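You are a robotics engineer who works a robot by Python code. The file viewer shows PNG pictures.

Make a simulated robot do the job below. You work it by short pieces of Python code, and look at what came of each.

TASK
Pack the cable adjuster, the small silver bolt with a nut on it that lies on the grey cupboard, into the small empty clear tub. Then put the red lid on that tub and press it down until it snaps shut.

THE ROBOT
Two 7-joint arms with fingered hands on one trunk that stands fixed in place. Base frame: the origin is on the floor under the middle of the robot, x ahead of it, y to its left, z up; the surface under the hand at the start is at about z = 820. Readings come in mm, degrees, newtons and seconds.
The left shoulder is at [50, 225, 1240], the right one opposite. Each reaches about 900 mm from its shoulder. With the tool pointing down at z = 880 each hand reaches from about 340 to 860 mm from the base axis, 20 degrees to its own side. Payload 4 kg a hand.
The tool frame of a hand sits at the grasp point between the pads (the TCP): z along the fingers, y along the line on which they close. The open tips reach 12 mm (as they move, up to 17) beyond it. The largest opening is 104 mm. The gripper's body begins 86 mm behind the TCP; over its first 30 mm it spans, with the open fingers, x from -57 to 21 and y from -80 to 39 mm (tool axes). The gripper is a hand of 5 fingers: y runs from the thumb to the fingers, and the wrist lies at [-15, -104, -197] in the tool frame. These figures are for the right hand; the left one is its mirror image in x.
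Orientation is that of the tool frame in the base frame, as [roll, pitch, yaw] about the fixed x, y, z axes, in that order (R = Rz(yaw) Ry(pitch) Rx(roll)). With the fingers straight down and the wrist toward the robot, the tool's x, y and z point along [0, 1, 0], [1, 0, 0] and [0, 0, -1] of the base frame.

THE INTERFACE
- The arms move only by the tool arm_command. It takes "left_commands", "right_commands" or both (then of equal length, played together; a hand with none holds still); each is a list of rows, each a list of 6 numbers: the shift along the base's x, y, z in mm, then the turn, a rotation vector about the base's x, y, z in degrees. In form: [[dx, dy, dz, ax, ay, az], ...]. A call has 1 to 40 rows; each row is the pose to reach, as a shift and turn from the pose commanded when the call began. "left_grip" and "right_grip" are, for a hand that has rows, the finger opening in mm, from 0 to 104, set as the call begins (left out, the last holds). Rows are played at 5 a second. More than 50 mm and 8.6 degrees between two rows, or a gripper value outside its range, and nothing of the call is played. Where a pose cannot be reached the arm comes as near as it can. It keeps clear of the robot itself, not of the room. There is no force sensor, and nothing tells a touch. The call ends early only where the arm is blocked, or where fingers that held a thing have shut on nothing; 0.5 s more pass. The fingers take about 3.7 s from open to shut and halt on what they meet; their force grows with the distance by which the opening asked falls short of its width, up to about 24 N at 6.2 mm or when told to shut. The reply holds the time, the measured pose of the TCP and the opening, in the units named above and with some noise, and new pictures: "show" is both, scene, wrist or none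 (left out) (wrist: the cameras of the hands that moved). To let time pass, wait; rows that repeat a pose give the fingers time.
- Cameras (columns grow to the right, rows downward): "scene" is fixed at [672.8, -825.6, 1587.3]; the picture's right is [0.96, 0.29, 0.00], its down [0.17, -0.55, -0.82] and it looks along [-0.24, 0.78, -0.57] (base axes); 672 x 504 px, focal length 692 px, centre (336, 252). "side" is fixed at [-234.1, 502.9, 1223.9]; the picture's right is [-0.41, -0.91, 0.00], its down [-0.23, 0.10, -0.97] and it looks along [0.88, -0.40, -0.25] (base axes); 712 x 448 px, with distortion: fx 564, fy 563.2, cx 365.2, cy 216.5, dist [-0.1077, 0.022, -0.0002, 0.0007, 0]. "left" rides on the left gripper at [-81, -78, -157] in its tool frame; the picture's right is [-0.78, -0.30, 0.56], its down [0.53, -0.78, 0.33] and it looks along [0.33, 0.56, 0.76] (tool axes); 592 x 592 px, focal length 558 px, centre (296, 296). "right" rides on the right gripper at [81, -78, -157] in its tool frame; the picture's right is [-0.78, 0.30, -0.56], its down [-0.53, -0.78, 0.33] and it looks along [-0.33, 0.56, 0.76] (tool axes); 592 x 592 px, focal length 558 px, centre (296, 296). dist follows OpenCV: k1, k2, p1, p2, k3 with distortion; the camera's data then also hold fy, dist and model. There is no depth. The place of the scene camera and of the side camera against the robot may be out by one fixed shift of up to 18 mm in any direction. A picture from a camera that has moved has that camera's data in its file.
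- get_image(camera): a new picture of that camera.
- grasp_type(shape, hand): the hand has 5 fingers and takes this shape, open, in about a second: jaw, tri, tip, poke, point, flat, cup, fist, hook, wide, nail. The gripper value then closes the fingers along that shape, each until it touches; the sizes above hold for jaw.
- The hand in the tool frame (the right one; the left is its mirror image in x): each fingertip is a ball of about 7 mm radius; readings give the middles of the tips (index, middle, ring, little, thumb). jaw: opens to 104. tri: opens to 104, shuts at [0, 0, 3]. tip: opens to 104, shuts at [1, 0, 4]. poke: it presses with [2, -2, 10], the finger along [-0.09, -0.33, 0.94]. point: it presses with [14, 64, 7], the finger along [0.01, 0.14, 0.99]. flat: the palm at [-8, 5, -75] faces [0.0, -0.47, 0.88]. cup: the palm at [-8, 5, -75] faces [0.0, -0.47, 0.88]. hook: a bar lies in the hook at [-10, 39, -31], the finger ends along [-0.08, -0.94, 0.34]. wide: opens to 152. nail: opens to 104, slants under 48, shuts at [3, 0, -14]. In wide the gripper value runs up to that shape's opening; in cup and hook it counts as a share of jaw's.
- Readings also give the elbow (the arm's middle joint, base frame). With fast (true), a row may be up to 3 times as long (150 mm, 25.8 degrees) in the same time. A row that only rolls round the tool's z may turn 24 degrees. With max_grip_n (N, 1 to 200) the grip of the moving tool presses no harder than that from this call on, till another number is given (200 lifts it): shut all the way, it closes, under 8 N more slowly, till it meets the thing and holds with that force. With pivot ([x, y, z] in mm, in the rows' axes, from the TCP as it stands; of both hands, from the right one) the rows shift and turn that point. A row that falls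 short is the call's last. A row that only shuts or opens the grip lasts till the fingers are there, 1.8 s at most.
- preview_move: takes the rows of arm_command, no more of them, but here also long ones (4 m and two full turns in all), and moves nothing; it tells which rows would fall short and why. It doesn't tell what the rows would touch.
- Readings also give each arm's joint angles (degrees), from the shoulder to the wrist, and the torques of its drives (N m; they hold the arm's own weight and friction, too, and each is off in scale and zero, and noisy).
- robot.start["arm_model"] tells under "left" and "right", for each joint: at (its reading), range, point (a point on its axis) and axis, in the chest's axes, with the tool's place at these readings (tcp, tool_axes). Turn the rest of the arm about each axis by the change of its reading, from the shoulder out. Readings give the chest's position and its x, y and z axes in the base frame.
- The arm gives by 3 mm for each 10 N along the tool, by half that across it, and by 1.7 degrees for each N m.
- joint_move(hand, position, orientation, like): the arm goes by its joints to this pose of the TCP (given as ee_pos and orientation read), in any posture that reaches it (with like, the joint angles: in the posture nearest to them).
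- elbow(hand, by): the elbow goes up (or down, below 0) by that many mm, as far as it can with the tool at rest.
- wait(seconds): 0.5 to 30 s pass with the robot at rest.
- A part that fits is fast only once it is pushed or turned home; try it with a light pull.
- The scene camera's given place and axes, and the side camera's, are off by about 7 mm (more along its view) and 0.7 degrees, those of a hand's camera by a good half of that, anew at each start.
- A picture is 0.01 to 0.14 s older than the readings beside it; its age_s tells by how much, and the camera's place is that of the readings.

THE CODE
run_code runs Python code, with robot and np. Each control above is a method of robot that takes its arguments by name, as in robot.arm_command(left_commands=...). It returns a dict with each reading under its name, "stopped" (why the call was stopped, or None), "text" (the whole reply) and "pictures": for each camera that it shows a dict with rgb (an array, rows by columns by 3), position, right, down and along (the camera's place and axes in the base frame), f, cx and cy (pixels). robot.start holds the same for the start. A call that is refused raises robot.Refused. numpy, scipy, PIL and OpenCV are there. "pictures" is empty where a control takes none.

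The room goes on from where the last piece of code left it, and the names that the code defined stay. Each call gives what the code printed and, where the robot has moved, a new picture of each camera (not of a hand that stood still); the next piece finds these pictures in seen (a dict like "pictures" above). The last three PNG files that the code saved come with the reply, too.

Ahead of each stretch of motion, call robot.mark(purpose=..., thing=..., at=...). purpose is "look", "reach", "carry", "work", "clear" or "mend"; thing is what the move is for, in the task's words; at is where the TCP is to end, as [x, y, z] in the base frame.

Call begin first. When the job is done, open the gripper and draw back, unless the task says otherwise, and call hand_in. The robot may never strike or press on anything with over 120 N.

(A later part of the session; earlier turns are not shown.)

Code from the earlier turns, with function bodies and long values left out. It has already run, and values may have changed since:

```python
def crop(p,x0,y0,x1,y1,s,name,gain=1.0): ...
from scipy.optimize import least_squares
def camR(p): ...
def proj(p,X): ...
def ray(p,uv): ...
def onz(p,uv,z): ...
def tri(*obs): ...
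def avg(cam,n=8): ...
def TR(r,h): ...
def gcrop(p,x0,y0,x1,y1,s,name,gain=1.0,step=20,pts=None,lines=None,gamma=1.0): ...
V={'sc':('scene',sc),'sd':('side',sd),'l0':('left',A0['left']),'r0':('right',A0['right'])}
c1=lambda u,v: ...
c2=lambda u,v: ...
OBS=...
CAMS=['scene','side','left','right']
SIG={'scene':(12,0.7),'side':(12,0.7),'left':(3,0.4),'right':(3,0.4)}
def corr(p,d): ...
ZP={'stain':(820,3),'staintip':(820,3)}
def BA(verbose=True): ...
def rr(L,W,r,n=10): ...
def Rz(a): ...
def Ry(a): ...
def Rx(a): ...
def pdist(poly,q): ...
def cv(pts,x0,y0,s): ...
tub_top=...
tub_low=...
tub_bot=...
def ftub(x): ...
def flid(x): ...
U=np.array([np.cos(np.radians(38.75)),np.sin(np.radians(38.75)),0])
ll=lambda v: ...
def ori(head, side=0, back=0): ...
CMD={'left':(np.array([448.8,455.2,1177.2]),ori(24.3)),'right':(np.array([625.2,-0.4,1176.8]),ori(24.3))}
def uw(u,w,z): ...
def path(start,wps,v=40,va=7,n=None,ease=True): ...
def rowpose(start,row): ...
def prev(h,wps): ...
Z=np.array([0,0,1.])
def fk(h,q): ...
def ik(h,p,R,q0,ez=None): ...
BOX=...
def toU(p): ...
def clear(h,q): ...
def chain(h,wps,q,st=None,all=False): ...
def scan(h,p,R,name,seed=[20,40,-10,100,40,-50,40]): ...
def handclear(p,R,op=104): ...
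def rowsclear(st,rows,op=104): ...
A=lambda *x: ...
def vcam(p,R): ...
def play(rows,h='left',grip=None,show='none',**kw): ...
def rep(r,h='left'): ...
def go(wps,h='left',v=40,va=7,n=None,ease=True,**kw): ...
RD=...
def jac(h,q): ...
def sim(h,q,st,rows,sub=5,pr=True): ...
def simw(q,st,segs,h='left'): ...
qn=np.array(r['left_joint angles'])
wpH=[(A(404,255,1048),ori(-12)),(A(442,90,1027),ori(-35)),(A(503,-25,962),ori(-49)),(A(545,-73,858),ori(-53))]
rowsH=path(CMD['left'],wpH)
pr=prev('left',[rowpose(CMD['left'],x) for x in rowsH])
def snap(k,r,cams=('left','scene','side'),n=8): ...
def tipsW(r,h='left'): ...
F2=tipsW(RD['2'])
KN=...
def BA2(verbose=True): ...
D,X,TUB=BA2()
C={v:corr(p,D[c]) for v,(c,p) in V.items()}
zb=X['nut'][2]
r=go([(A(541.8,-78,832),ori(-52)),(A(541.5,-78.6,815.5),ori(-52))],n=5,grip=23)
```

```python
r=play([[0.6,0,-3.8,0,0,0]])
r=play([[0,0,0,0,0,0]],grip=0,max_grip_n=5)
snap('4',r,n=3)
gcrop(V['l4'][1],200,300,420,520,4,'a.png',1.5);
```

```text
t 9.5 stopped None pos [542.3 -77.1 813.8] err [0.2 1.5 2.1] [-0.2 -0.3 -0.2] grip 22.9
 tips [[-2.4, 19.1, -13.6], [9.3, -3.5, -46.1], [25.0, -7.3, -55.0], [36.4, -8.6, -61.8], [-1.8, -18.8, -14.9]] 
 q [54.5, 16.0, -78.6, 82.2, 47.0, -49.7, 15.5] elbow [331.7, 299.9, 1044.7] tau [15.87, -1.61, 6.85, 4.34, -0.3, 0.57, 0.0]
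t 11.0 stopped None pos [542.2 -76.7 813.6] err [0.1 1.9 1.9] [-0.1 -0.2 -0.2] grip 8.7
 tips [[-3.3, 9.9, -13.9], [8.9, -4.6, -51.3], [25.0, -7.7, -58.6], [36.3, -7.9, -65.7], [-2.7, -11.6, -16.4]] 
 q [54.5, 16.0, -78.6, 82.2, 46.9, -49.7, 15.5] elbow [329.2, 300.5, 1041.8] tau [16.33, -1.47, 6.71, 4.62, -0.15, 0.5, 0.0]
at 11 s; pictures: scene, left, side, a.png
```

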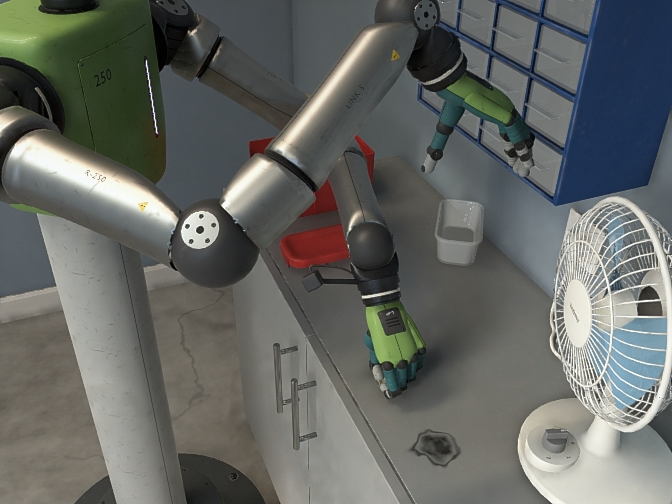

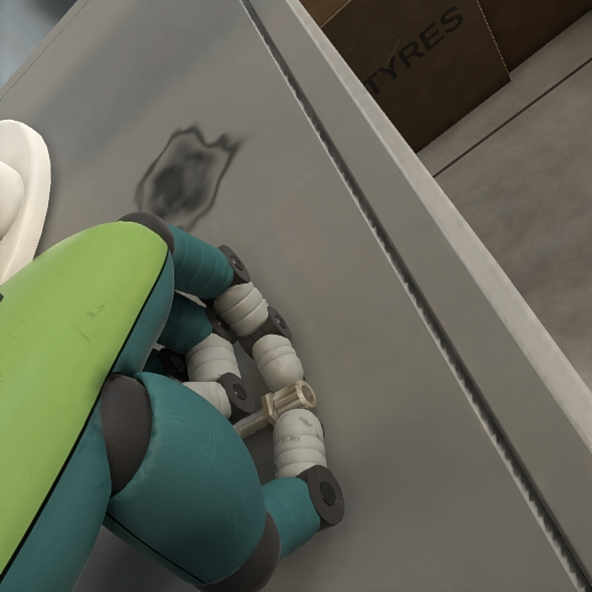

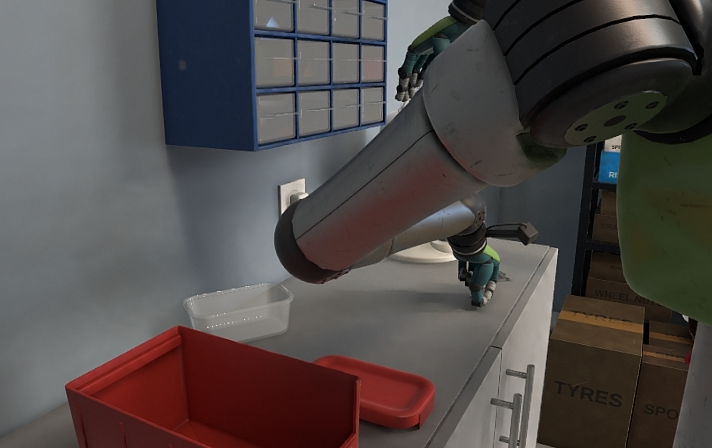

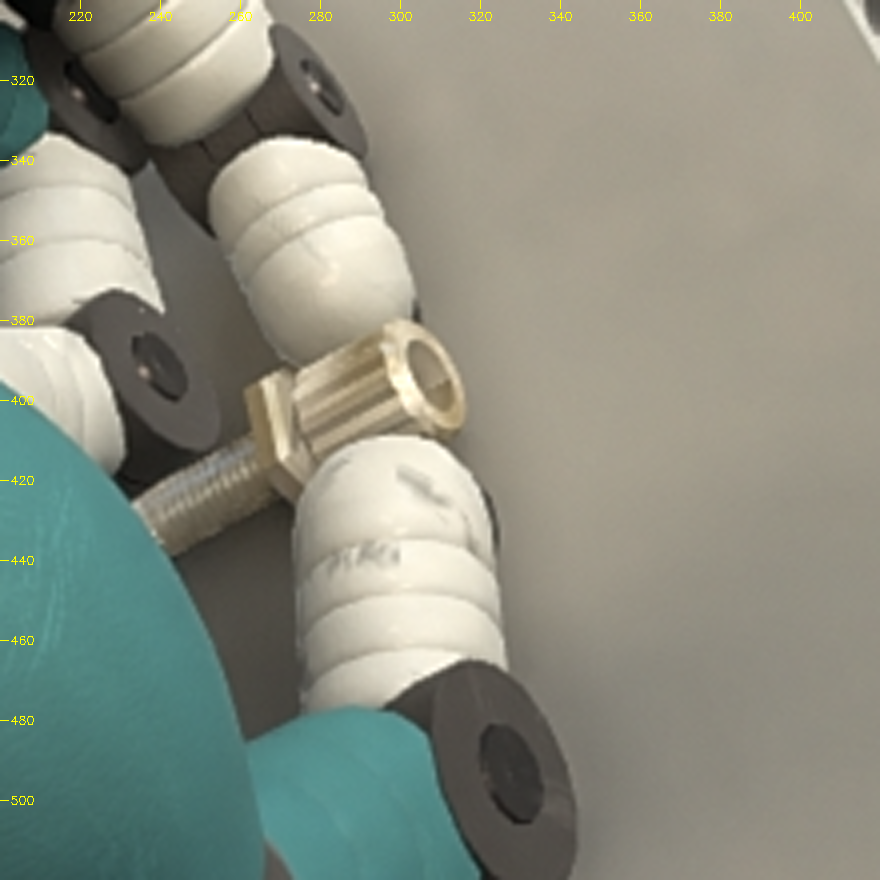

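```python
C={v:corr(p,D[c]) for v,(c,p) in V.items()}
t2,R2=TR(RD['2'],'left')
s2=lambda u,v:(C['sc'],(330+u/8,290+v/8)); d2=lambda u,v:(C['sd'],(430+u/8,210+v/8)); l2=lambda u,v:(C['l2'],(u,v))
J={'tIP':[l2(330,534),d2(342,560),s2(372,380)],'tMCP':[l2(238,560),d2(345,400)],'tCMC':[d2(430,210),l2(120,440)],'iPIP':[s2(580,630),d2(495,360),l2(215,265)],'iDIP':[l2(252,310),d2(472,432),s2(535,672)],
'iMCP':[s2(500,412),l2(145,245)],'mPIP':[s2(632,580),l2(212,322)],'rPIP':[s2(705,520),d2(295,392)],'lPIP':[s2(760,430),d2(250,345)]}
for n,o in J.items():
    p,e=tri(*o);print(n,R2.T@(p-t2),e)
print('cabBR u',onz(C['sc'],c1(1070,463),1120.3)@U,'cabBL',X['cabBL']@U, 'edge',[onz(C['l1'],q,820.5)@U for q in[(462,100),(347,293),(250,454)]])
```

```text
tIP [ -1.2 -44.6 -17.9] [2.9, 2.4, 1.2]
tMCP [  1.5 -47.4 -54. ] [0.7, 0.7]
tCMC [ -8.  -28.5 -92.2] [0.5, 0.5]
iPIP [ -2.3  47.6 -35.9] [1.9, 0.2, 1.7]
iDIP [ -2.7  36.7 -19.3] [1.6, 2.6, 1.8]
iMCP [-10.3  29.  -76.1] [0.0, 0.0]
mPIP [ 12.6  34.3 -29.1] [4.4, 4.4]
rPIP [ 36.4  22.2 -29.2] [0.4, 0.4]
lPIP [ 47.7  16.7 -41.6] [2.5, 2.5]
cabBR u 750.696147731263 cabBL 747.5763777459917 edge [np.float64(749.1075829853039), np.float64(745.1895942137646), np.float64(742.9049185551347)]
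at 11 s; pictures: none, as the robot has not moved
```

```python
a_=Rz(TUB[3])@[1,0,0];b_=Rz(TUB[3]-90)@[1,0,0];Tc=np.array([TUB[0],TUB[1],0])
def nailsph(op):
    k=(op-9)/17.5;L=lambda a,b:np.array(a)+(np.array(b)-a)*k
    th=[(L([-2.7,-11.6,-16],[-1.7,-21,-15]),8),(L([-2,-36,-18],[-1,-44.6,-18]),10.5),(L([0,-44,-53],[1,-47.4,-54]),11.5),(A(-6,-28.5,-92),20)]
    ix=[(L([-3,10,-14],[-2,21,-14]),7),(L([-3,26,-17.5],[-3,36.7,-19.3]),8),(L([-3,41,-32],[-3,47.6,-36]),9),(A(-10,29,-76),10)]
    out=[]
    for nm,ch in(('t',th),('i',ix),('m',[(A(10,5,-33),8),(A(13,31,-29),9),(A(12,29,-76),10)]),('r',[(A(28,0,-38),8),(A(35,22,-30),9),(A(31,24,-78),9)]),('l',[(A(40,-3,-47),7),(A(48,17,-41),8),(A(48,19,-83),9)]),('bolt',[(A(-9,-1,-14),6),(A(4,-1,-14),7),(A(26,-1,-13),3)])):
        for j in range(len(ch)-1):
            for f in(0,.33,.67,1): out.append((ch[j][0]*(1-f)+ch[j+1][0]*f,ch[j][1]*(1-f)+ch[j+1][1]*f,nm+'%.1f'%(j+f)))
    return np.array([o[0] for o in out]),np.array([o[1] for o in out]),[o[2] for o in out]
NS={op:nailsph(op) for op in(9,19)}
def tubgap(p,R,op):
    c,rad,nm=NS[op];w=c@R.T+p;aa=(w-Tc)@a_;bb=(w-Tc)@b_;f=np.clip((w[:,2]-823)/55,0,1)
    qa=np.abs(aa)-(71.5+6*f-23);qb=np.abs(bb)-(35+6*f-23)
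    sd_=np.hypot(np.maximum(qa,0),np.maximum(qb,0))+np.minimum(np.maximum(qa,qb),0)-23
    g=np.where(w[:,2]>878.5,np.hypot(np.minimum(sd_,0),w[:,2]-878.5),-sd_)-rad
    return g,w,aa,bb
for hd in(-50,-58,-66,-75):
  for sdl in(0,8,16):
    for bk in(0,10):
        R=ori(hd,sdl,bk);c,rad,nm=NS[19];z=825.5-((c@R.T)[:,2]-rad).min()
        best=max(((tubgap(Tc+da*a_+db*b_+z*Z,R,19)[0].min(),da,db) for da in range(-24,1,4) for db in range(-20,12,2)))
        p=Tc+best[1]*a_+best[2]*b_+z*Z
        for d in range(40):
            g,w,aa,bb=tubgap(p-d*b_,R,19)
            if g.min()<0:break
        i=g.argmin();hc=handclear(p+62*Z,R,20)
        print(hd,sdl,bk,'gap %.1f'%best[0],best[1:],'z %.0f'%z,'bolt z %.0f'%(p+R@[0,-1,-14])[2],'push',d,nm[i],'a %.0f h %.0f'%(aa[i],w[i,2]-821),hc['cab'],hc['wall'])
```

```text
-50 0 0 gap -8.3 (-24, -10) z 818 bolt z 832 push 0 l1.0 a -11 h 38 (19, 'wrist') (35, 'knuckle')
-50 0 10 gap -7.6 (-4, -6) z 825 bolt z 839 push 0 t2.0 a 41 h 49 (64, 'wrist') (21, 'knuckle')
-50 8 0 gap -8.4 (-16, -4) z 819 bolt z 833 push 0 l1.0 a -7 h 45 (20, 'wrist') (33, 'fing')
-50 8 10 gap -8.0 (-4, 0) z 826 bolt z 839 push 0 t2.3 a 33 h 62 (60, 'wrist') (25, 'fing')
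-50 16 0 gap -7.9 (-24, 2) z 821 bolt z 834 push 0 l1.0 a -18 h 52 (15, 'wrist') (38, 'fing')
-50 16 10 gap -7.7 (-4, 8) z 826 bolt z 839 push 0 t2.3 a 28 h 61 (58, 'wrist') (24, 'fing')
-58 0 0 gap -7.4 (-4, -14) z 818 bolt z 832 push 0 t1.0 a 32 h 16 (30, 'wrist') (23, 'wrist')
-58 0 10 gap -5.6 (-4, -10) z 825 bolt z 839 push 0 t2.3 a 41 h 63 (63, 'wrist') (16, 'wrist')
-58 8 0 gap -6.2 (-4, -8) z 819 bolt z 833 push 0 t2.3 a 27 h 63 (30, 'wrist') (37, 'fing')
-58 8 10 gap -6.8 (-24, -2) z 826 bolt z 839 push 0 l1.0 a -14 h 54 (48, 'wrist') (42, 'knuckle')
-58 16 0 gap -6.7 (-4, 0) z 821 bolt z 834 push 0 t2.3 a 23 h 63 (30, 'wrist') (35, 'fing')
-58 16 10 gap -5.4 (-24, 6) z 826 bolt z 839 push 0 l1.0 a -18 h 60 (49, 'wrist') (41, 'tip')
-66 0 0 gap -4.2 (-4, -16) z 818 bolt z 832 push 0 t1.0 a 34 h 16 (28, 'wrist') (11, 'wrist')
-66 0 10 gap -3.5 (-4, -14) z 825 bolt z 839 push 0 t2.3 a 44 h 63 (60, 'wrist') (1, 'wrist')
-66 8 0 gap -4.2 (-4, -10) z 819 bolt z 833 push 0 t2.3 a 31 h 63 (30, 'wrist') (32, 'wrist')
-66 8 10 gap -3.7 (-24, -6) z 826 bolt z 839 push 0 l1.0 a -20 h 54 (48, 'wrist') (29, 'wrist')
-66 16 0 gap -5.0 (-4, -2) z 821 bolt z 834 push 0 t2.3 a 28 h 63 (33, 'wrist') (40, 'tip')
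-66 16 10 gap -3.7 (-24, 2) z 826 bolt z 839 push 0 l1.0 a -22 h 60 (51, 'wrist') (45, 'wrist')
-75 0 0 gap -1.1 (-16, -18) z 818 bolt z 832 push 0 l1.0 a -25 h 38 (16, 'wrist') (4, 'wrist')
-75 0 10 gap -0.4 (-4, -18) z 825 bolt z 839 push 0 t1.0 a 39 h 15 (55, 'wrist') (-16, 'wrist')
-75 8 0 gap -1.0 (-4, -12) z 819 bolt z 833 push 0 t2.3 a 34 h 63 (28, 'wrist') (18, 'wrist')
-75 8 10 gap -0.3 (-4, -10) z 826 bolt z 839 push 0 t2.3 a 45 h 62 (59, 'wrist') (0, 'wrist')
-75 16 0 gap -2.1 (-4, -4) z 821 bolt z 834 push 0 t2.3 a 32 h 63 (35, 'wrist') (36, 'wrist')
-75 16 10 gap -0.5 (-4, -2) z 826 bolt z 839 push 0 t2.3 a 44 h 61 (65, 'wrist') (16, 'wrist')
at 11 s; pictures: none, as the robot has not moved
```

```python
from scipy.optimize import differential_evolution as de
def wristclear(p,R):
    w=toU(p+R@[15,-104,-197]);lo,hi=BOX['cab'];return min(np.linalg.norm(w-np.clip(w,lo,hi))-38,749-w[0]-38)
def cost(x,mg):
    hd,sdl,bk,da,db,z=x;R=ori(hd,sdl,bk);p=Tc+da*a_+db*b_+z*Z
    g,w,_,_=tubgap(p,R,19);low=(w[:,2]-NS[19][1]).min()
    g2=min(tubgap(p+dz*Z,R,9)[0].min() for dz in(0,15,30))
    wc=wristclear(p+(886-low)*Z,R)
    return (p+R@[0,-1,-14])[2]+20*max(0,mg-min(g.min(),g2))+10*max(0,825-low)+3*max(0,25-wc)
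for rng in[(-100,-60),(-60,20)]:
  for mg in(2.5,5):
    s=de(cost,[rng,(-10,45),(-15,35),(-35,25),(-25,25),(812,890)],args=(mg,),seed=1,maxiter=60,popsize=12,tol=0,polish=False)
    hd,sdl,bk,da,db,z=s.x;R=ori(hd,sdl,bk);p=Tc+da*a_+db*b_+z*Z
    for d in range(40):
        g,w,aa,bb=tubgap(p-d*b_,R,19)
        if g.min()<0:break
    i=g.argmin()
    print(mg,s.x,'bolt z %.1f'%s.fun,'push',d,NS[19][2][i],'a %.0f h %.0f'%(aa[i],w[i,2]-821))
```

```text
2.5 [-85.7  23.8   0.2 -17.7   4.2 824.9] bolt z 838.7 push 3 i2.7 a -51 h 58
5 [-85.   25.4   4.9 -15.8   7.4 830. ] bolt z 842.5 push 7 i2.7 a -44 h 64
2.5 [-59.6  26.1  18.8   7.4  19.6 842.6] bolt z 854.2 push 3 t2.3 a 52 h 66
5 [-59.2  35.1   4.8  -9.3  20.  846.2] bolt z 857.5 push 7 t2.0 a 24 h 66
at 11 s; pictures: none, as the robot has not moved
```

```python
BIAS=A(0.2,0.6,1.2)   # measured minus commanded, typical
Rin=ori(-85,25,4);Pin=Tc-15*a_+6*b_+828*Z
Rov=ori(-80,29,10);Pov=Tc-18*a_+5*b_+894*Z
carry=[(CMD['left'][0]+[0,0,45],ori(-52)),(A(570,130,900),ori(-60,20,9)),(Pov-BIAS,Rov)]
qn=np.array(r['left_joint angles'])
simw(qn,CMD['left'],[('carry',carry),('in',[(Pin+30*Z,Rin),(Pin,Rin)]),('pull',[(Pin-45*a_,Rin)]),('out',[(Pin-32*a_+25*Z,ori(-83,27,8)),(Pov-30*a_,ori(-78,30,14))])])
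lift=np.array([[0,0,6,0,0,0],[0,0,14,0,0,0],[0,0,24,0,0,0.]])
st=CMD['left'];rowsC=np.r_[lift,path(rowpose(st,lift[-1]),[(A(548,-35,868),ori(-53,4,2))]+carry[1:],v=36)+lift[-1]]
print(len(rowsC),rowsclear(st,rowsC[3:],10))
print([(np.round(rowpose(st,x)[0]).tolist(),round(float((tubgap(*rowpose(st,x),9)[1][:,2]-NS[9][1]).min()))) for x in rowsC[-7:]])
rowsI=path((Pov,Rov),[(Pin+30*Z,Rin),(Pin,Rin)],n=8);print(rowsclear((Pov,Rov),rowsI,10),[round(tubgap(*rowpose((Pov,Rov),x),9)[0].min(),1) for x in rowsI])
pr=prev('left',[rowpose(st,x) for x in rowsC]+[(Pin,Rin),(Pin-45*a_,Rin)])
```

```text
carry [  53.   63.  -69.   83.  125.  -40. -104.] [ 193.  530. 1141.] {'cab': (21, 'wrist'), 'hand': (49, 'fore'), 'bin': (53, 'cam'), 'wall': (39, 'wrist')}
    in [  53.   57.  -73.   74.  122.  -43. -106.] [ 218.  509. 1120.] {'bin': (53, 'cam'), 'wall': (29, 'wrist')}
    pull [ 55.  55. -76.  77. 117. -39. -98.] [ 231.  499. 1117.] {'wall': (41, 'wrist')}
    out [  51.   62.  -68.   84.  127.  -37. -104.] [ 196.  525. 1132.] {'wall': (46, 'wrist')}
18 {'cab': (21, 'wrist'), 'hand': (49, 'wrist'), 'bin': (53, 'cam'), 'wall': (40, 'wrist'), 'top': (12, 'tip')}
[([575.0, 165.0, 900.0], 899), ([579.0, 197.0, 900.0], 899), ([583.0, 228.0, 899.0], 898), ([587.0, 260.0, 898.0], 896), ([592.0, 292.0, 896.0], 894), ([595.0, 316.0, 894.0], 892), ([597.0, 327.0, 893.0], 891)]
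{'cab': (63, 'wrist'), 'hand': (115, 'wrist'), 'bin': (53, 'cam'), 'wall': (29, 'wrist'), 'top': (-4, 'tip')} [np.float64(31.3), np.float64(28.6), np.float64(21.8), np.float64(15.3), np.float64(13.5), np.float64(8.8), np.float64(5.4), np.float64(3.5)]
every row is in reach
left fingertips at the last pose, as now bent (base frame): [[593.0, 276.0, 840.0], [588.0, 292.0, 878.0], [599.0, 297.0, 892.0], [607.0, 299.0, 902.0], [592.0, 298.0, 841.0]]
at 11 s; pictures: scene, side
```

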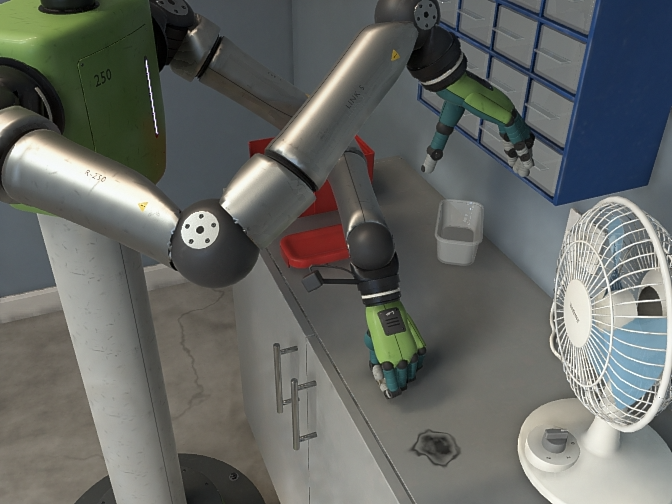

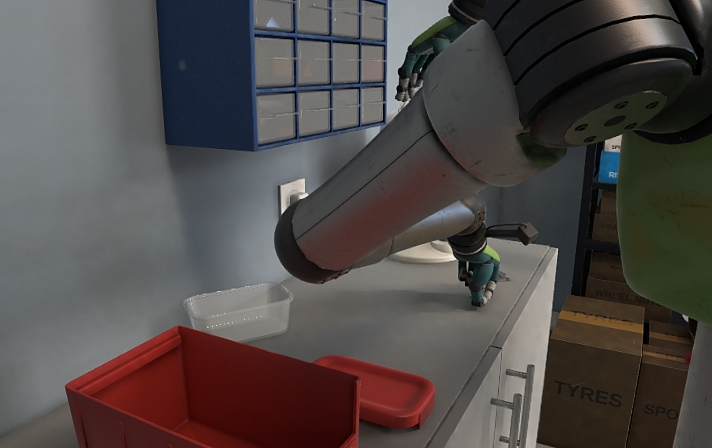

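```python
Rov=ori(-80,29,12);Pov=Tc-18*a_+5*b_+893*Z
wpc=[(A(548,-35,866),ori(-53,5,3)),(A(568,140,896),ori(-62,25,13)),(Pov-BIAS,Rov)]
rowsC=np.r_[lift,path(rowpose(st,lift[-1]),wpc,v=36)+lift[-1]]
print(rowsclear(st,rowsC[3:],10));simw(qn,st,[('carry',wpc)])
robot.mark(purpose='carry',thing='cable adjuster',at=np.round(Pin).tolist())
r=play(rowsC);snap('5',r)
C={v:corr(p,D[c]) for v,(c,p) in V.items()}
def rimpts(T=None,dz=0): 
    T=TUB if T is None else T; return rr(*T[4:7])@Rz(T[3]).T+T[:3]+[0,0,dz]
gcrop(V['l5'][1],0,0,592,592,2,'a.png',1.5,step=50,lines=[(proj(C['l5'],rimpts()),(0,255,0))])
gcrop(V['sc5'][1],400,130,520,275,7,'b.png',1.3,step=10,pts=proj(C['sc'],tubgap(*TR(r,'left'),9)[1][::4]));
```

```text
{'cab': (34, 'wrist'), 'hand': (63, 'wrist'), 'bin': (49, 'cam'), 'wall': (35, 'wrist'), 'top': (12, 'tip')}
    carry [  57.   64.  -75.   81.  133.  -40. -110.] [ 197.  530. 1150.] {'cab': (34, 'wrist'), 'bin': (49, 'cam'), 'wall': (34, 'wrist')}
t 15.1 stopped None pos [595.6 326.6 892.7] err [-1.  -0.5  0.9] [-0.2  0.1  0.1] grip 6.7
 tips [[-4.4, 8.8, -13.6], [7.8, -3.3, -57.1], [25.6, -4.7, -64.9], [36.3, -6.1, -69.4], [-1.7, -12.7, -15.5]] 
 q [54.1, 63.4, -71.1, 81.2, 130.8, -40.7, -108.4] elbow [193.9, 529.4, 1141.6] tau [12.73, 7.62, 7.65, 2.48, 0.53, 0.29, 0.08]
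at 15 s; pictures: scene, left, side, a.png, b.png
```

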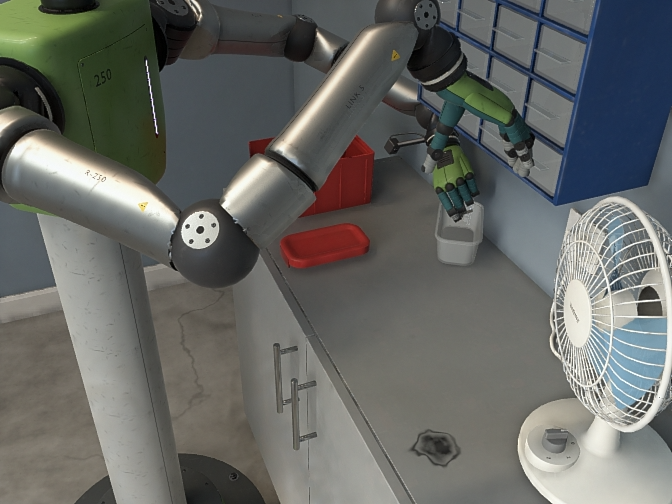

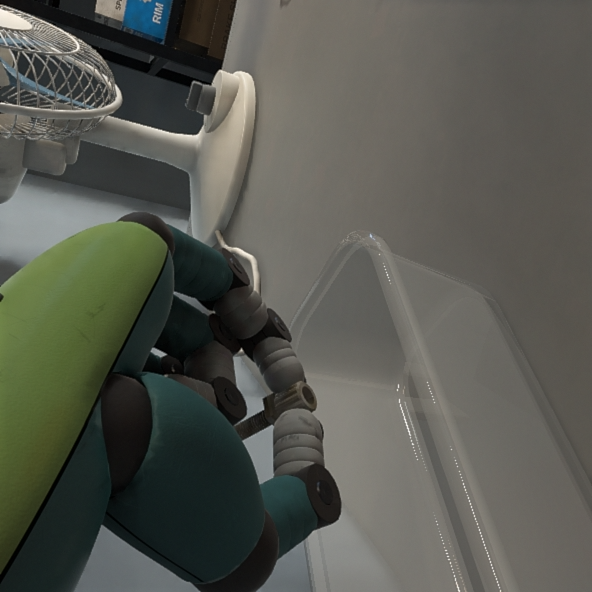

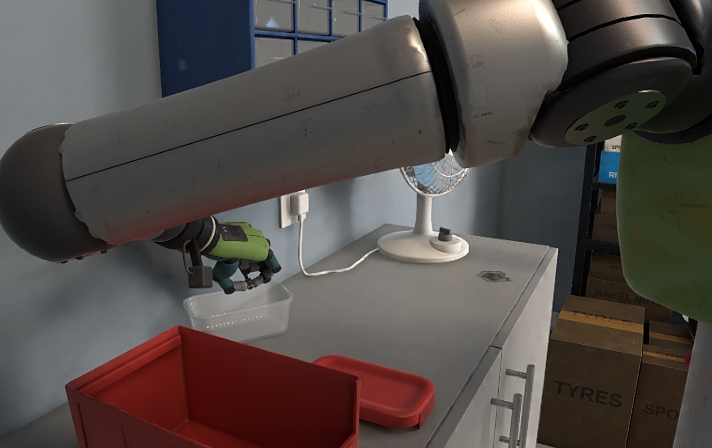

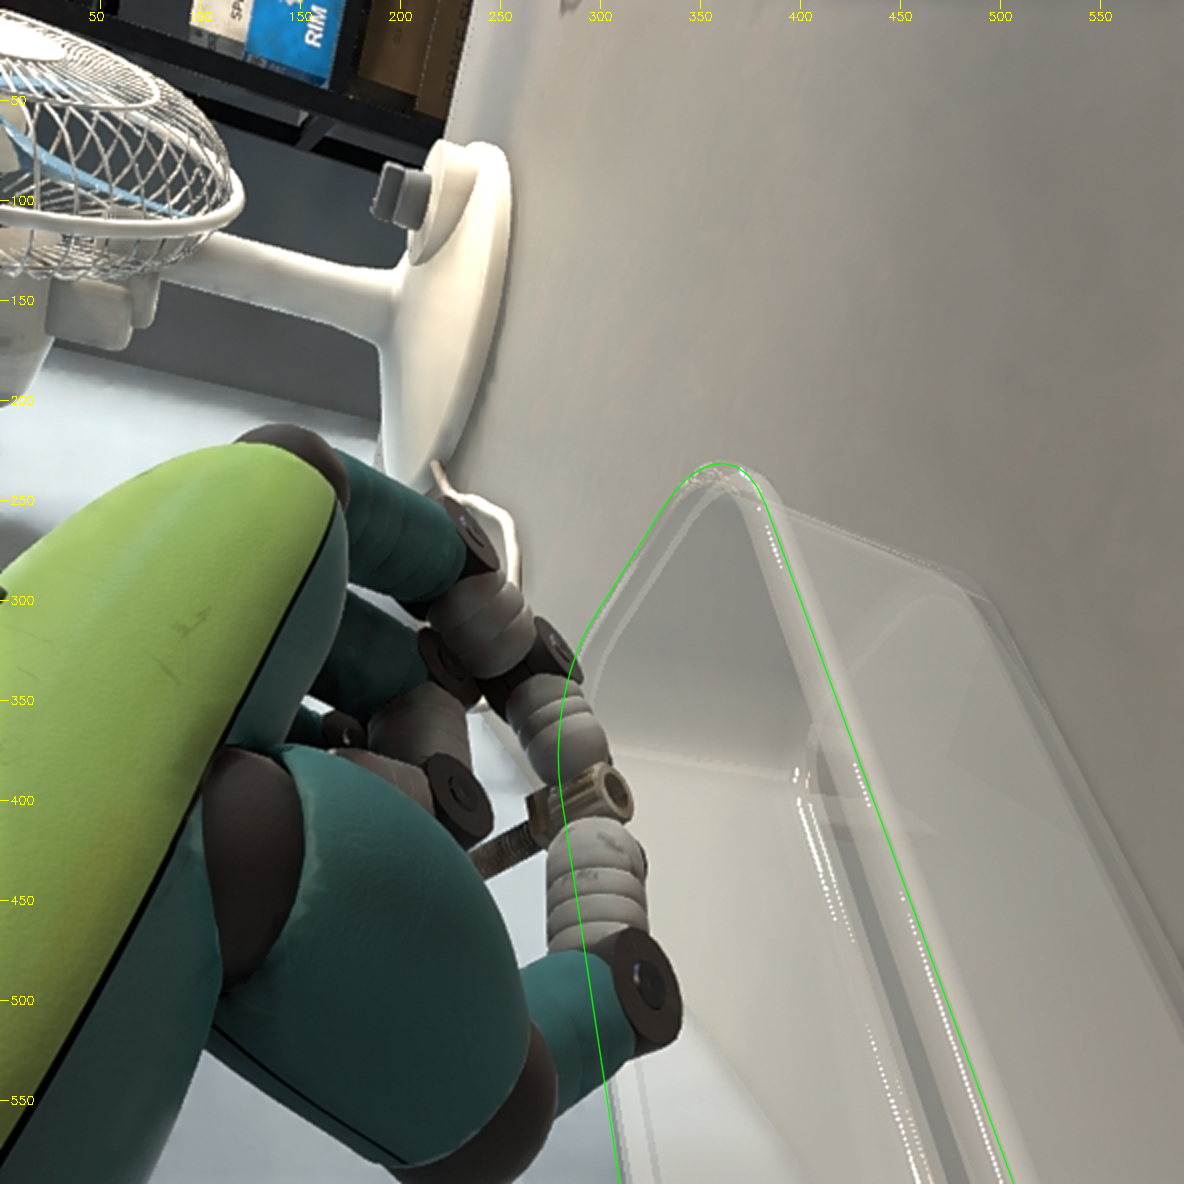

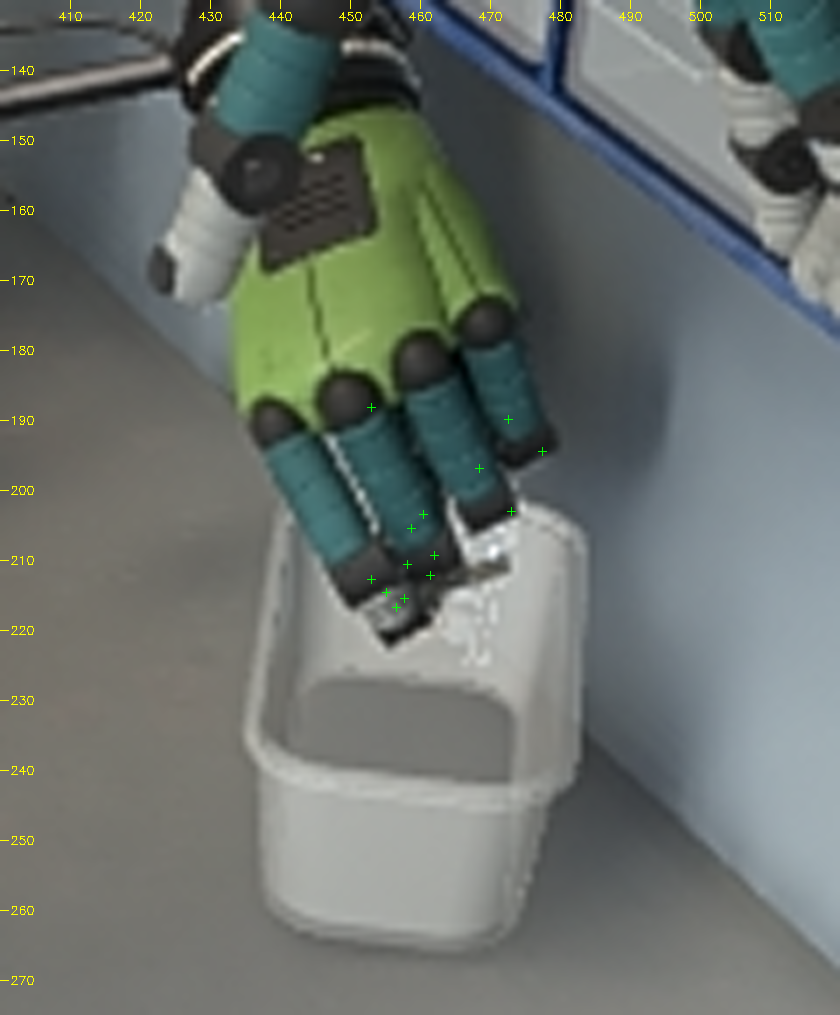

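```python
BIAS=A(-0.6,-0.2,1.0)
Pin=Tc-15*a_+7*b_+826*Z
r=go([(Pin+32*Z-BIAS,ori(-84.5,25.5,5)),(Pin-BIAS,Rin)],n=7);snap('6',r,n=4)
C={v:corr(p,D[c]) for v,(c,p) in V.items()}
gcrop(V['l6'][1],0,0,592,592,2,'a.png',1.5,step=50,lines=[(proj(C['l6'],rimpts()),(0,255,0))])
gcrop(V['sc6'][1],400,150,520,275,7,'b.png',1.3,step=10,lines=[(proj(C['sc'],rimpts()),(0,255,0))])
gcrop(V['sd6'][1],160,240,310,350,7,'c.png',1.3,step=10);
```

```text
t 17.0 stopped None pos [598.9 331.6 826.2] err [-0.2  0.6  1.2] [-0.  -0.   0.1] grip 6.7
 tips [[-4.4, 8.8, -13.6], [7.8, -3.3, -57.1], [25.6, -4.7, -64.9], [36.3, -6.1, -69.4], [-1.7, -12.7, -15.5]] 
 q [55.0, 57.0, -76.4, 72.6, 124.8, -42.3, -107.6] elbow [223.0, 507.2, 1125.0] tau [13.12, 5.87, 7.48, 1.89, 0.31, 0.31, -0.02]
at 17 s; pictures: scene, left, side, a.png, b.png, c.png
```

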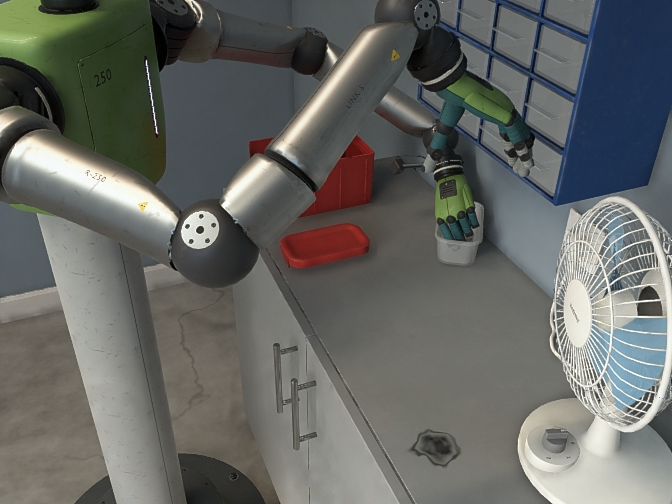

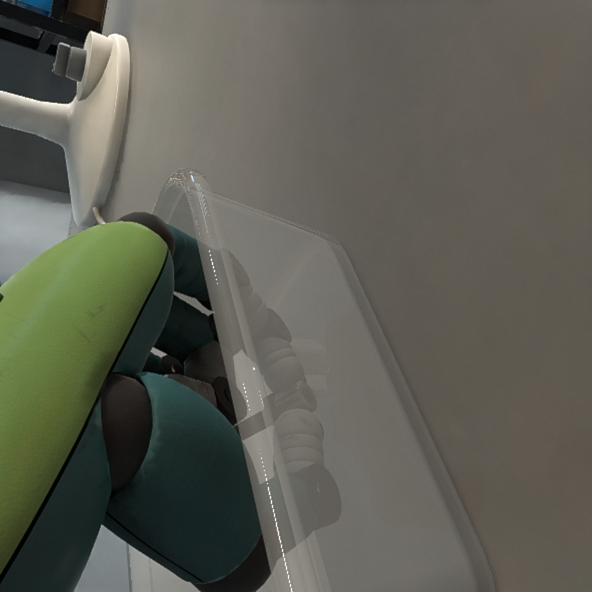

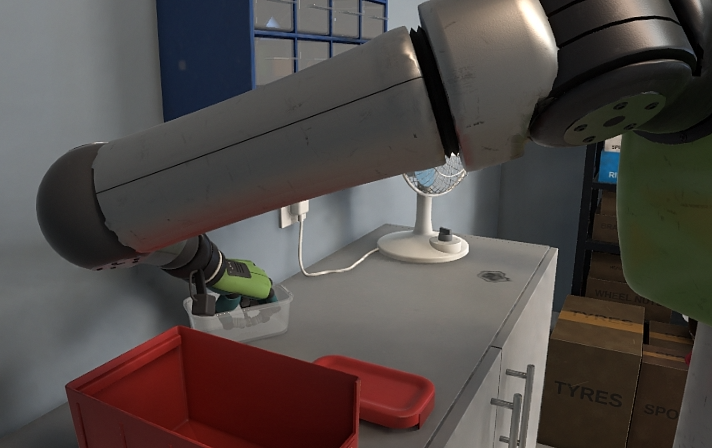

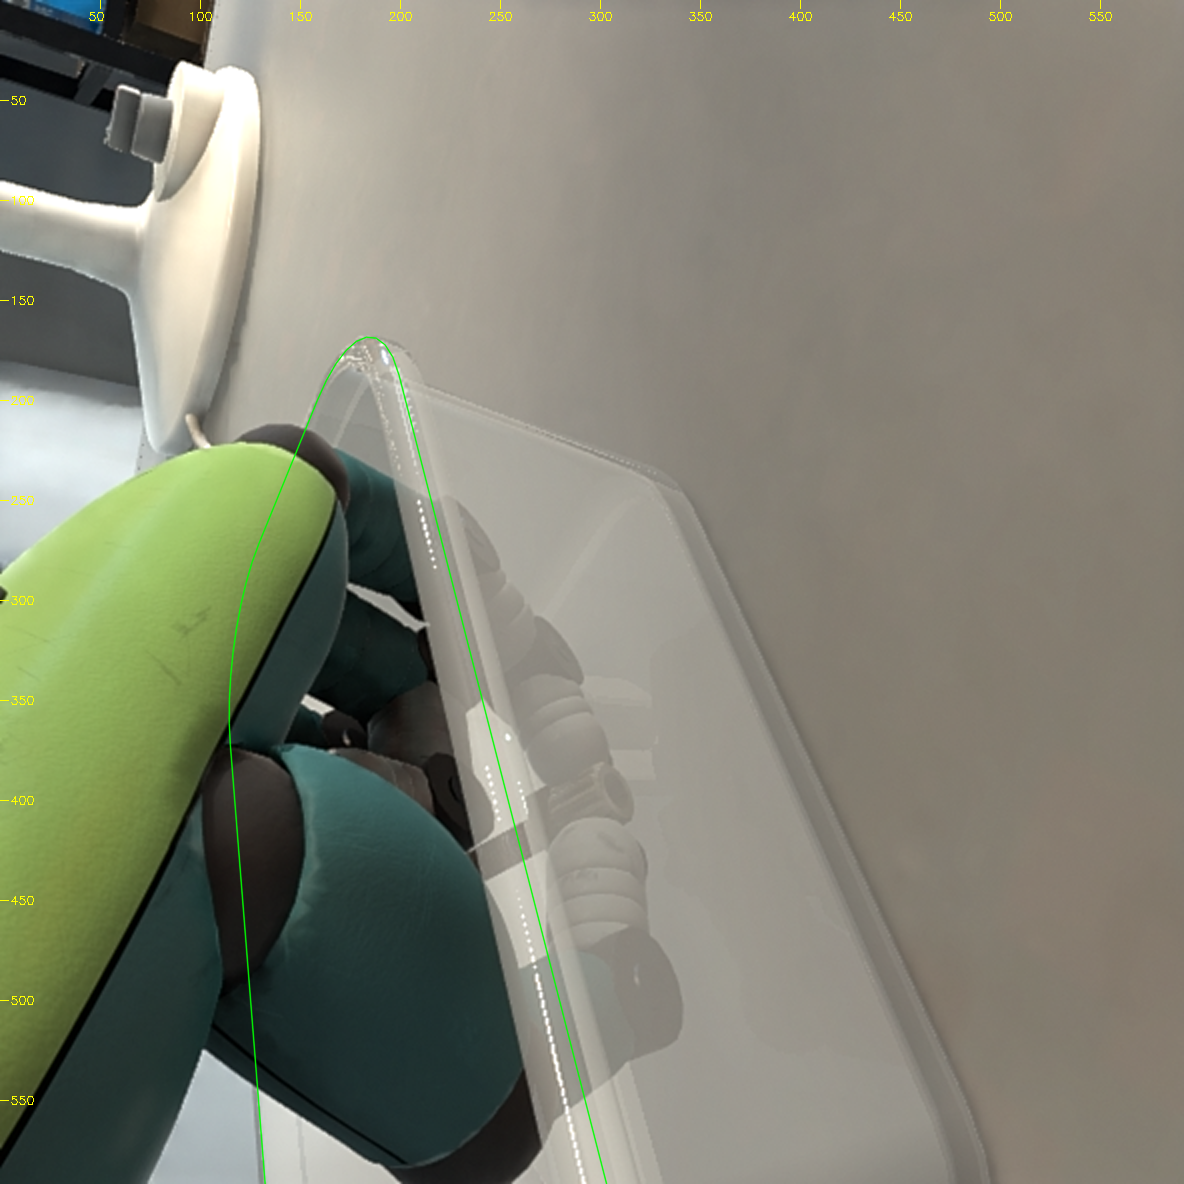

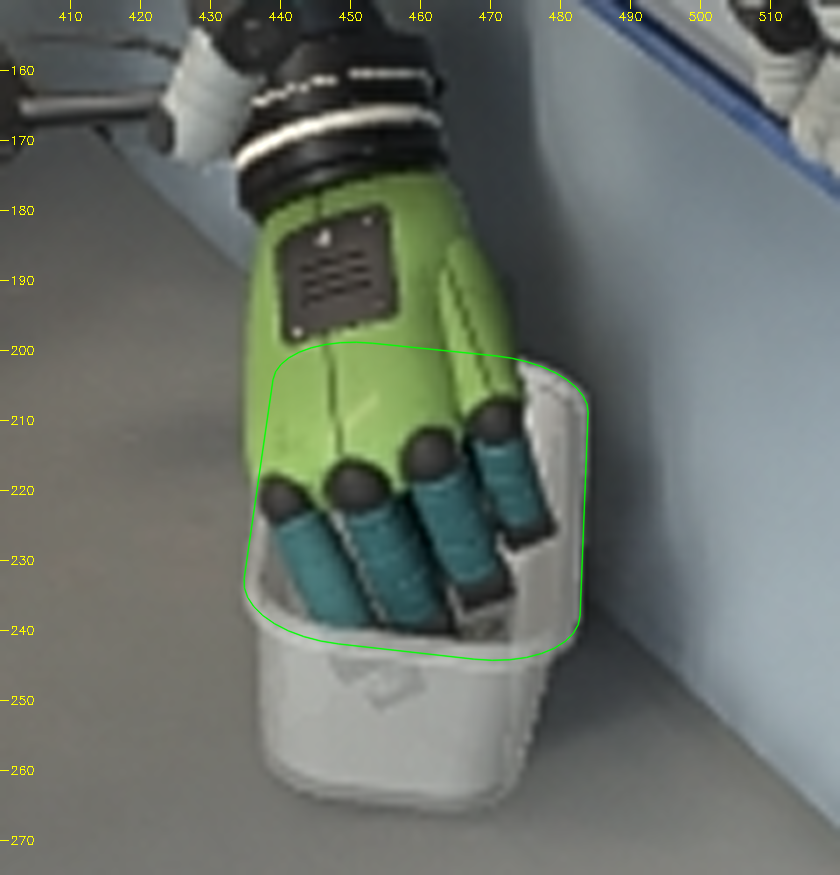

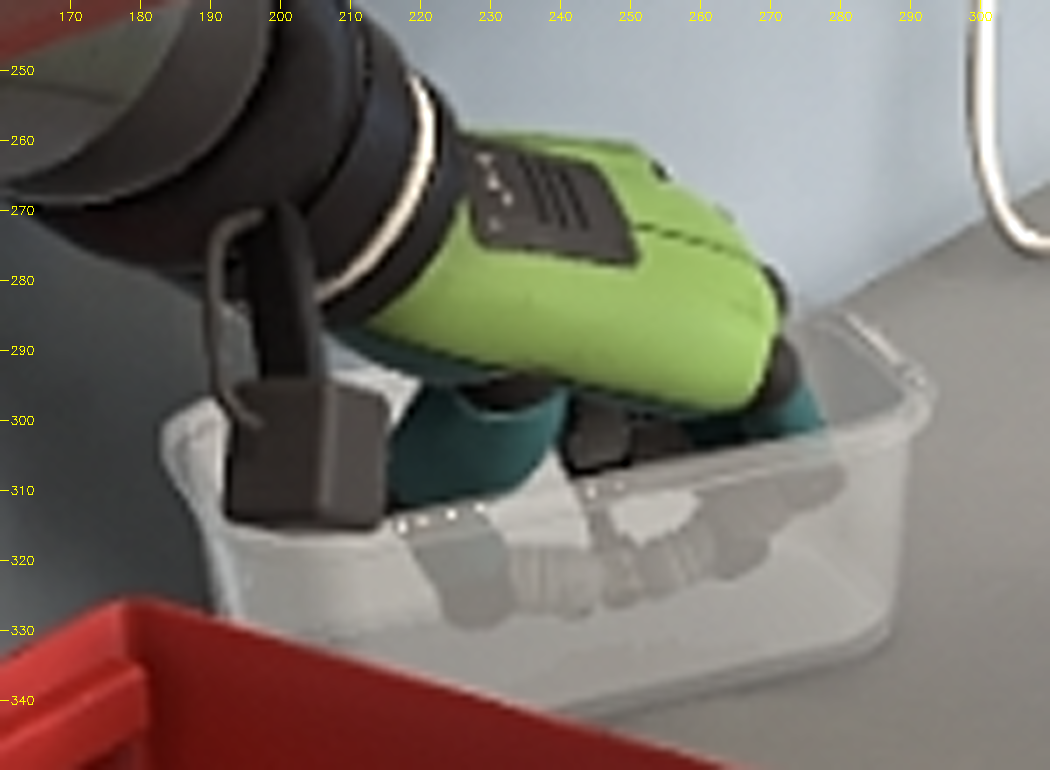

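```python
robot.mark(purpose='clear',thing='cable adjuster',at=np.round(Pin).tolist())
r=play([[0,0,0,0,0,0]],grip=22,max_grip_n=12);snap('7',r,n=4)
gcrop(V['l7'][1],150,200,500,592,3,'a.png',1.5,step=50)
gcrop(V['sd7'][1],160,240,310,350,7,'c.png',1.3,step=10);
```

```text
t 18.5 stopped None pos [598.8 331.5 826.1] err [-0.3  0.5  1.1] [-0.  -0.   0.1] grip 25.7
 tips [[-3.1, 18.0, -14.4], [7.7, -3.8, -46.6], [25.3, -6.3, -56.5], [36.6, -8.8, -63.6], [-2.1, -23.4, -14.9]] 
 q [55.1, 57.0, -76.5, 72.6, 124.7, -42.3, -107.5] elbow [223.0, 507.2, 1125.0] tau [13.69, 7.35, 7.1, 2.08, 0.45, 0.18, 0.02]
at 19 s; pictures: scene, left, side, a.png, c.png
```

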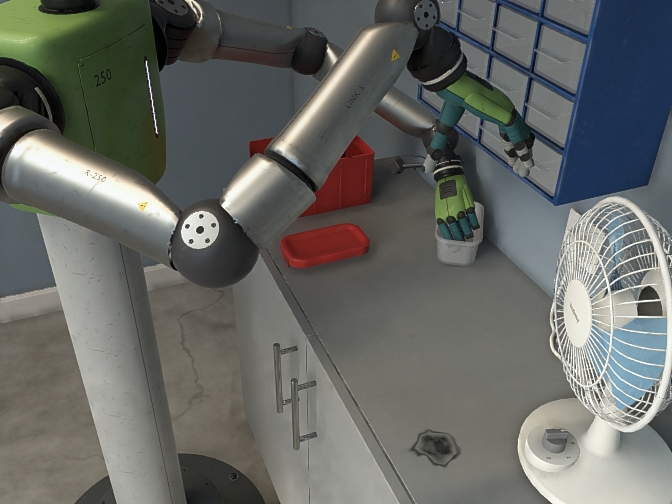

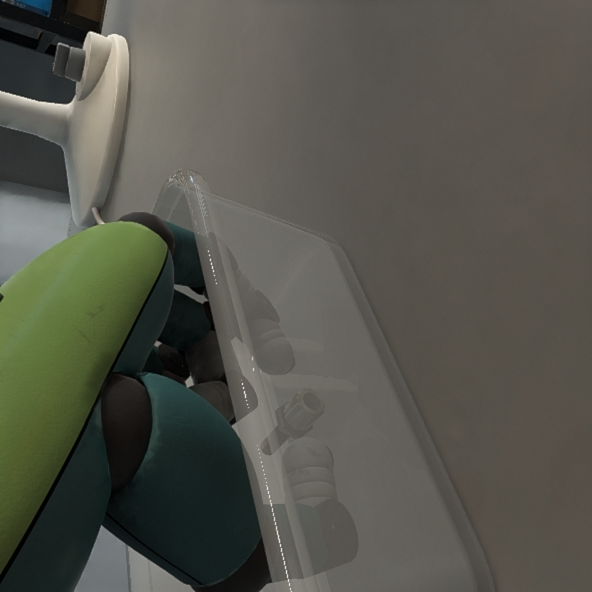

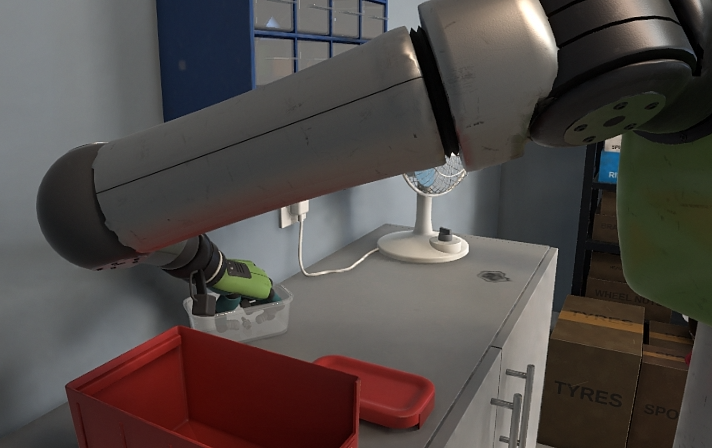

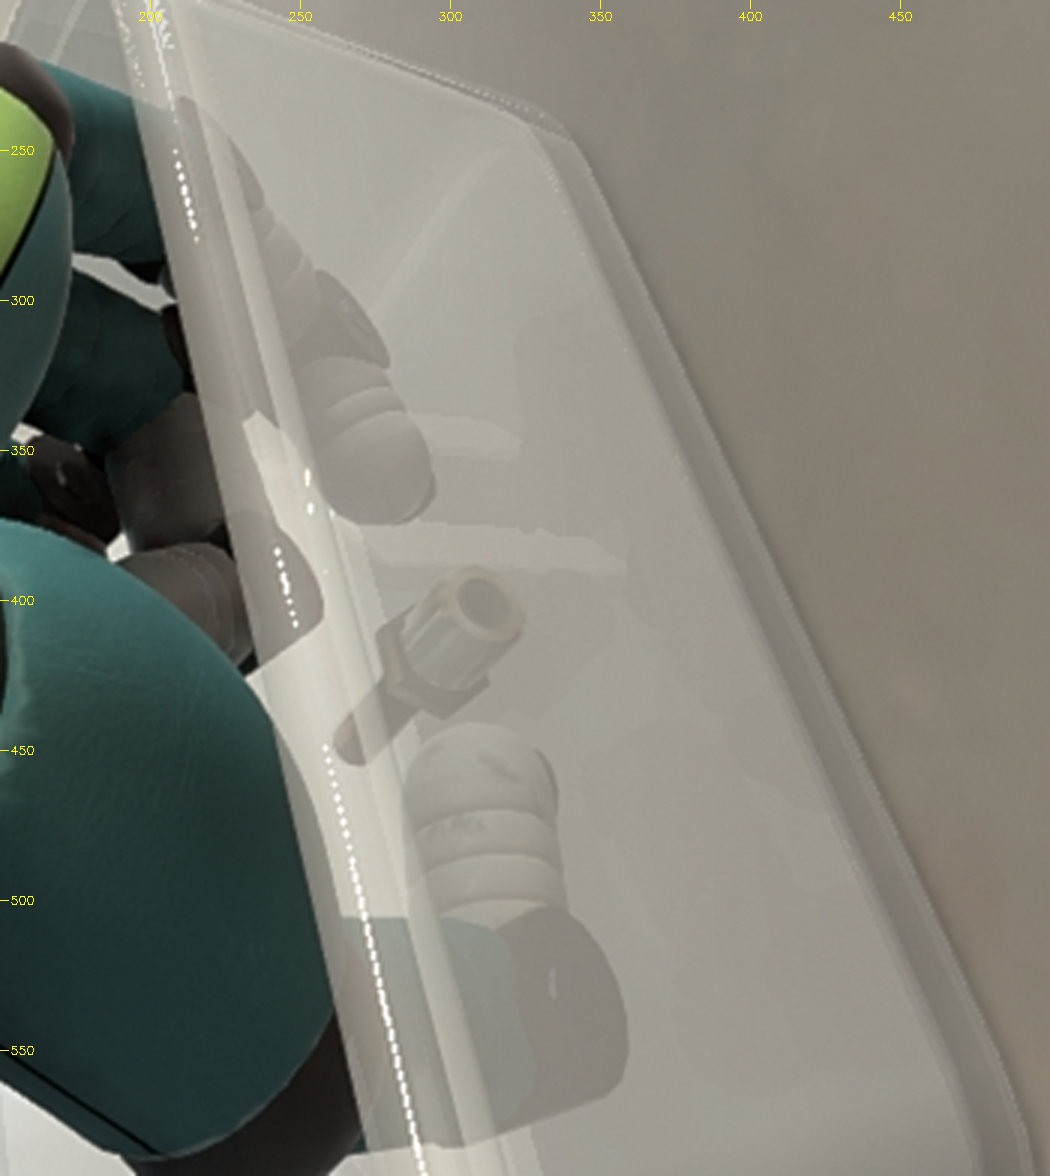

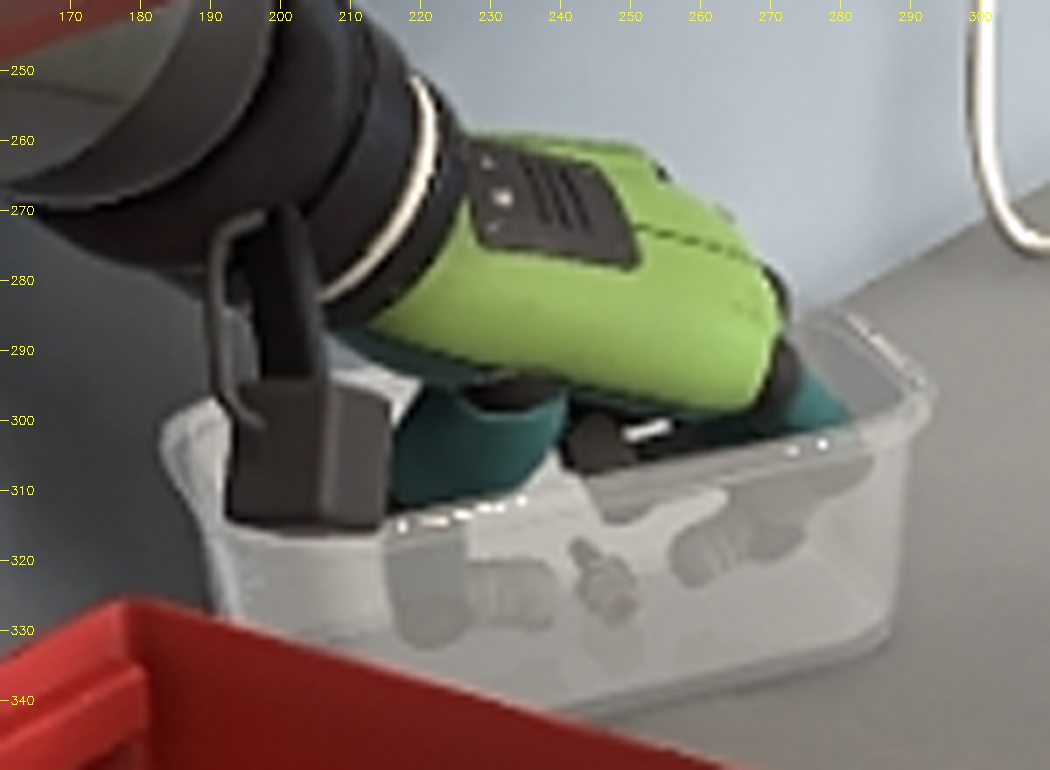

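```python
P0=CMD['left'][0]
dl=[(-2,0,4),(-8,-.5,7),(-16,-1.5,7),(-25,-2.7,7),(-34,-3.9,7),(-41,-4.8,7),(-44,-5.2,7)]
rows=np.array([list(x*a_+y*b_+z*Z)+[0,0,0] for x,y,z in dl])
robot.mark(purpose='work',thing='small clear tub',at=np.round(P0+rows[-1,:3]).tolist())
r=play(rows);snap('8',r,n=6)
C={v:corr(p,D[c]) for v,(c,p) in V.items()}
T1=TUB.copy();T1[:3]+=-34*a_-4*b_
gcrop(V['l8'][1],0,0,592,592,2,'a.png',1.5,step=50,lines=[(proj(C['l8'],rimpts(T1)),(0,255,0))])
gcrop(V['sc8'][1],400,160,520,290,7,'b.png',1.3,step=10,lines=[(proj(C['sc'],rimpts(T1)),(0,255,0))])
gcrop(V['sd8'][1],180,240,330,350,7,'c.png',1.3,step=10,lines=[(proj(C['sd'],rimpts(T1)),(0,255,0))]);
```

```text
t 20.6 stopped None pos [597.8 287.2 831.5] err [-0.5  0.5 -0.5] [-0.1 -0.   0.1] grip 22.6
 tips [[-3.1, 18.0, -14.4], [7.7, -3.8, -46.6], [24.7, -7.3, -55.3], [35.9, -7.7, -61.5], [-1.3, -18.6, -14.8]] 
 q [58.0, 55.8, -80.8, 78.3, 120.3, -37.1, -99.4] elbow [232.2, 504.0, 1130.0] tau [13.83, 5.79, 7.82, 2.44, 0.42, 0.23, -0.05]
at 21 s; pictures: scene, left, side, a.png, b.png, c.png
```

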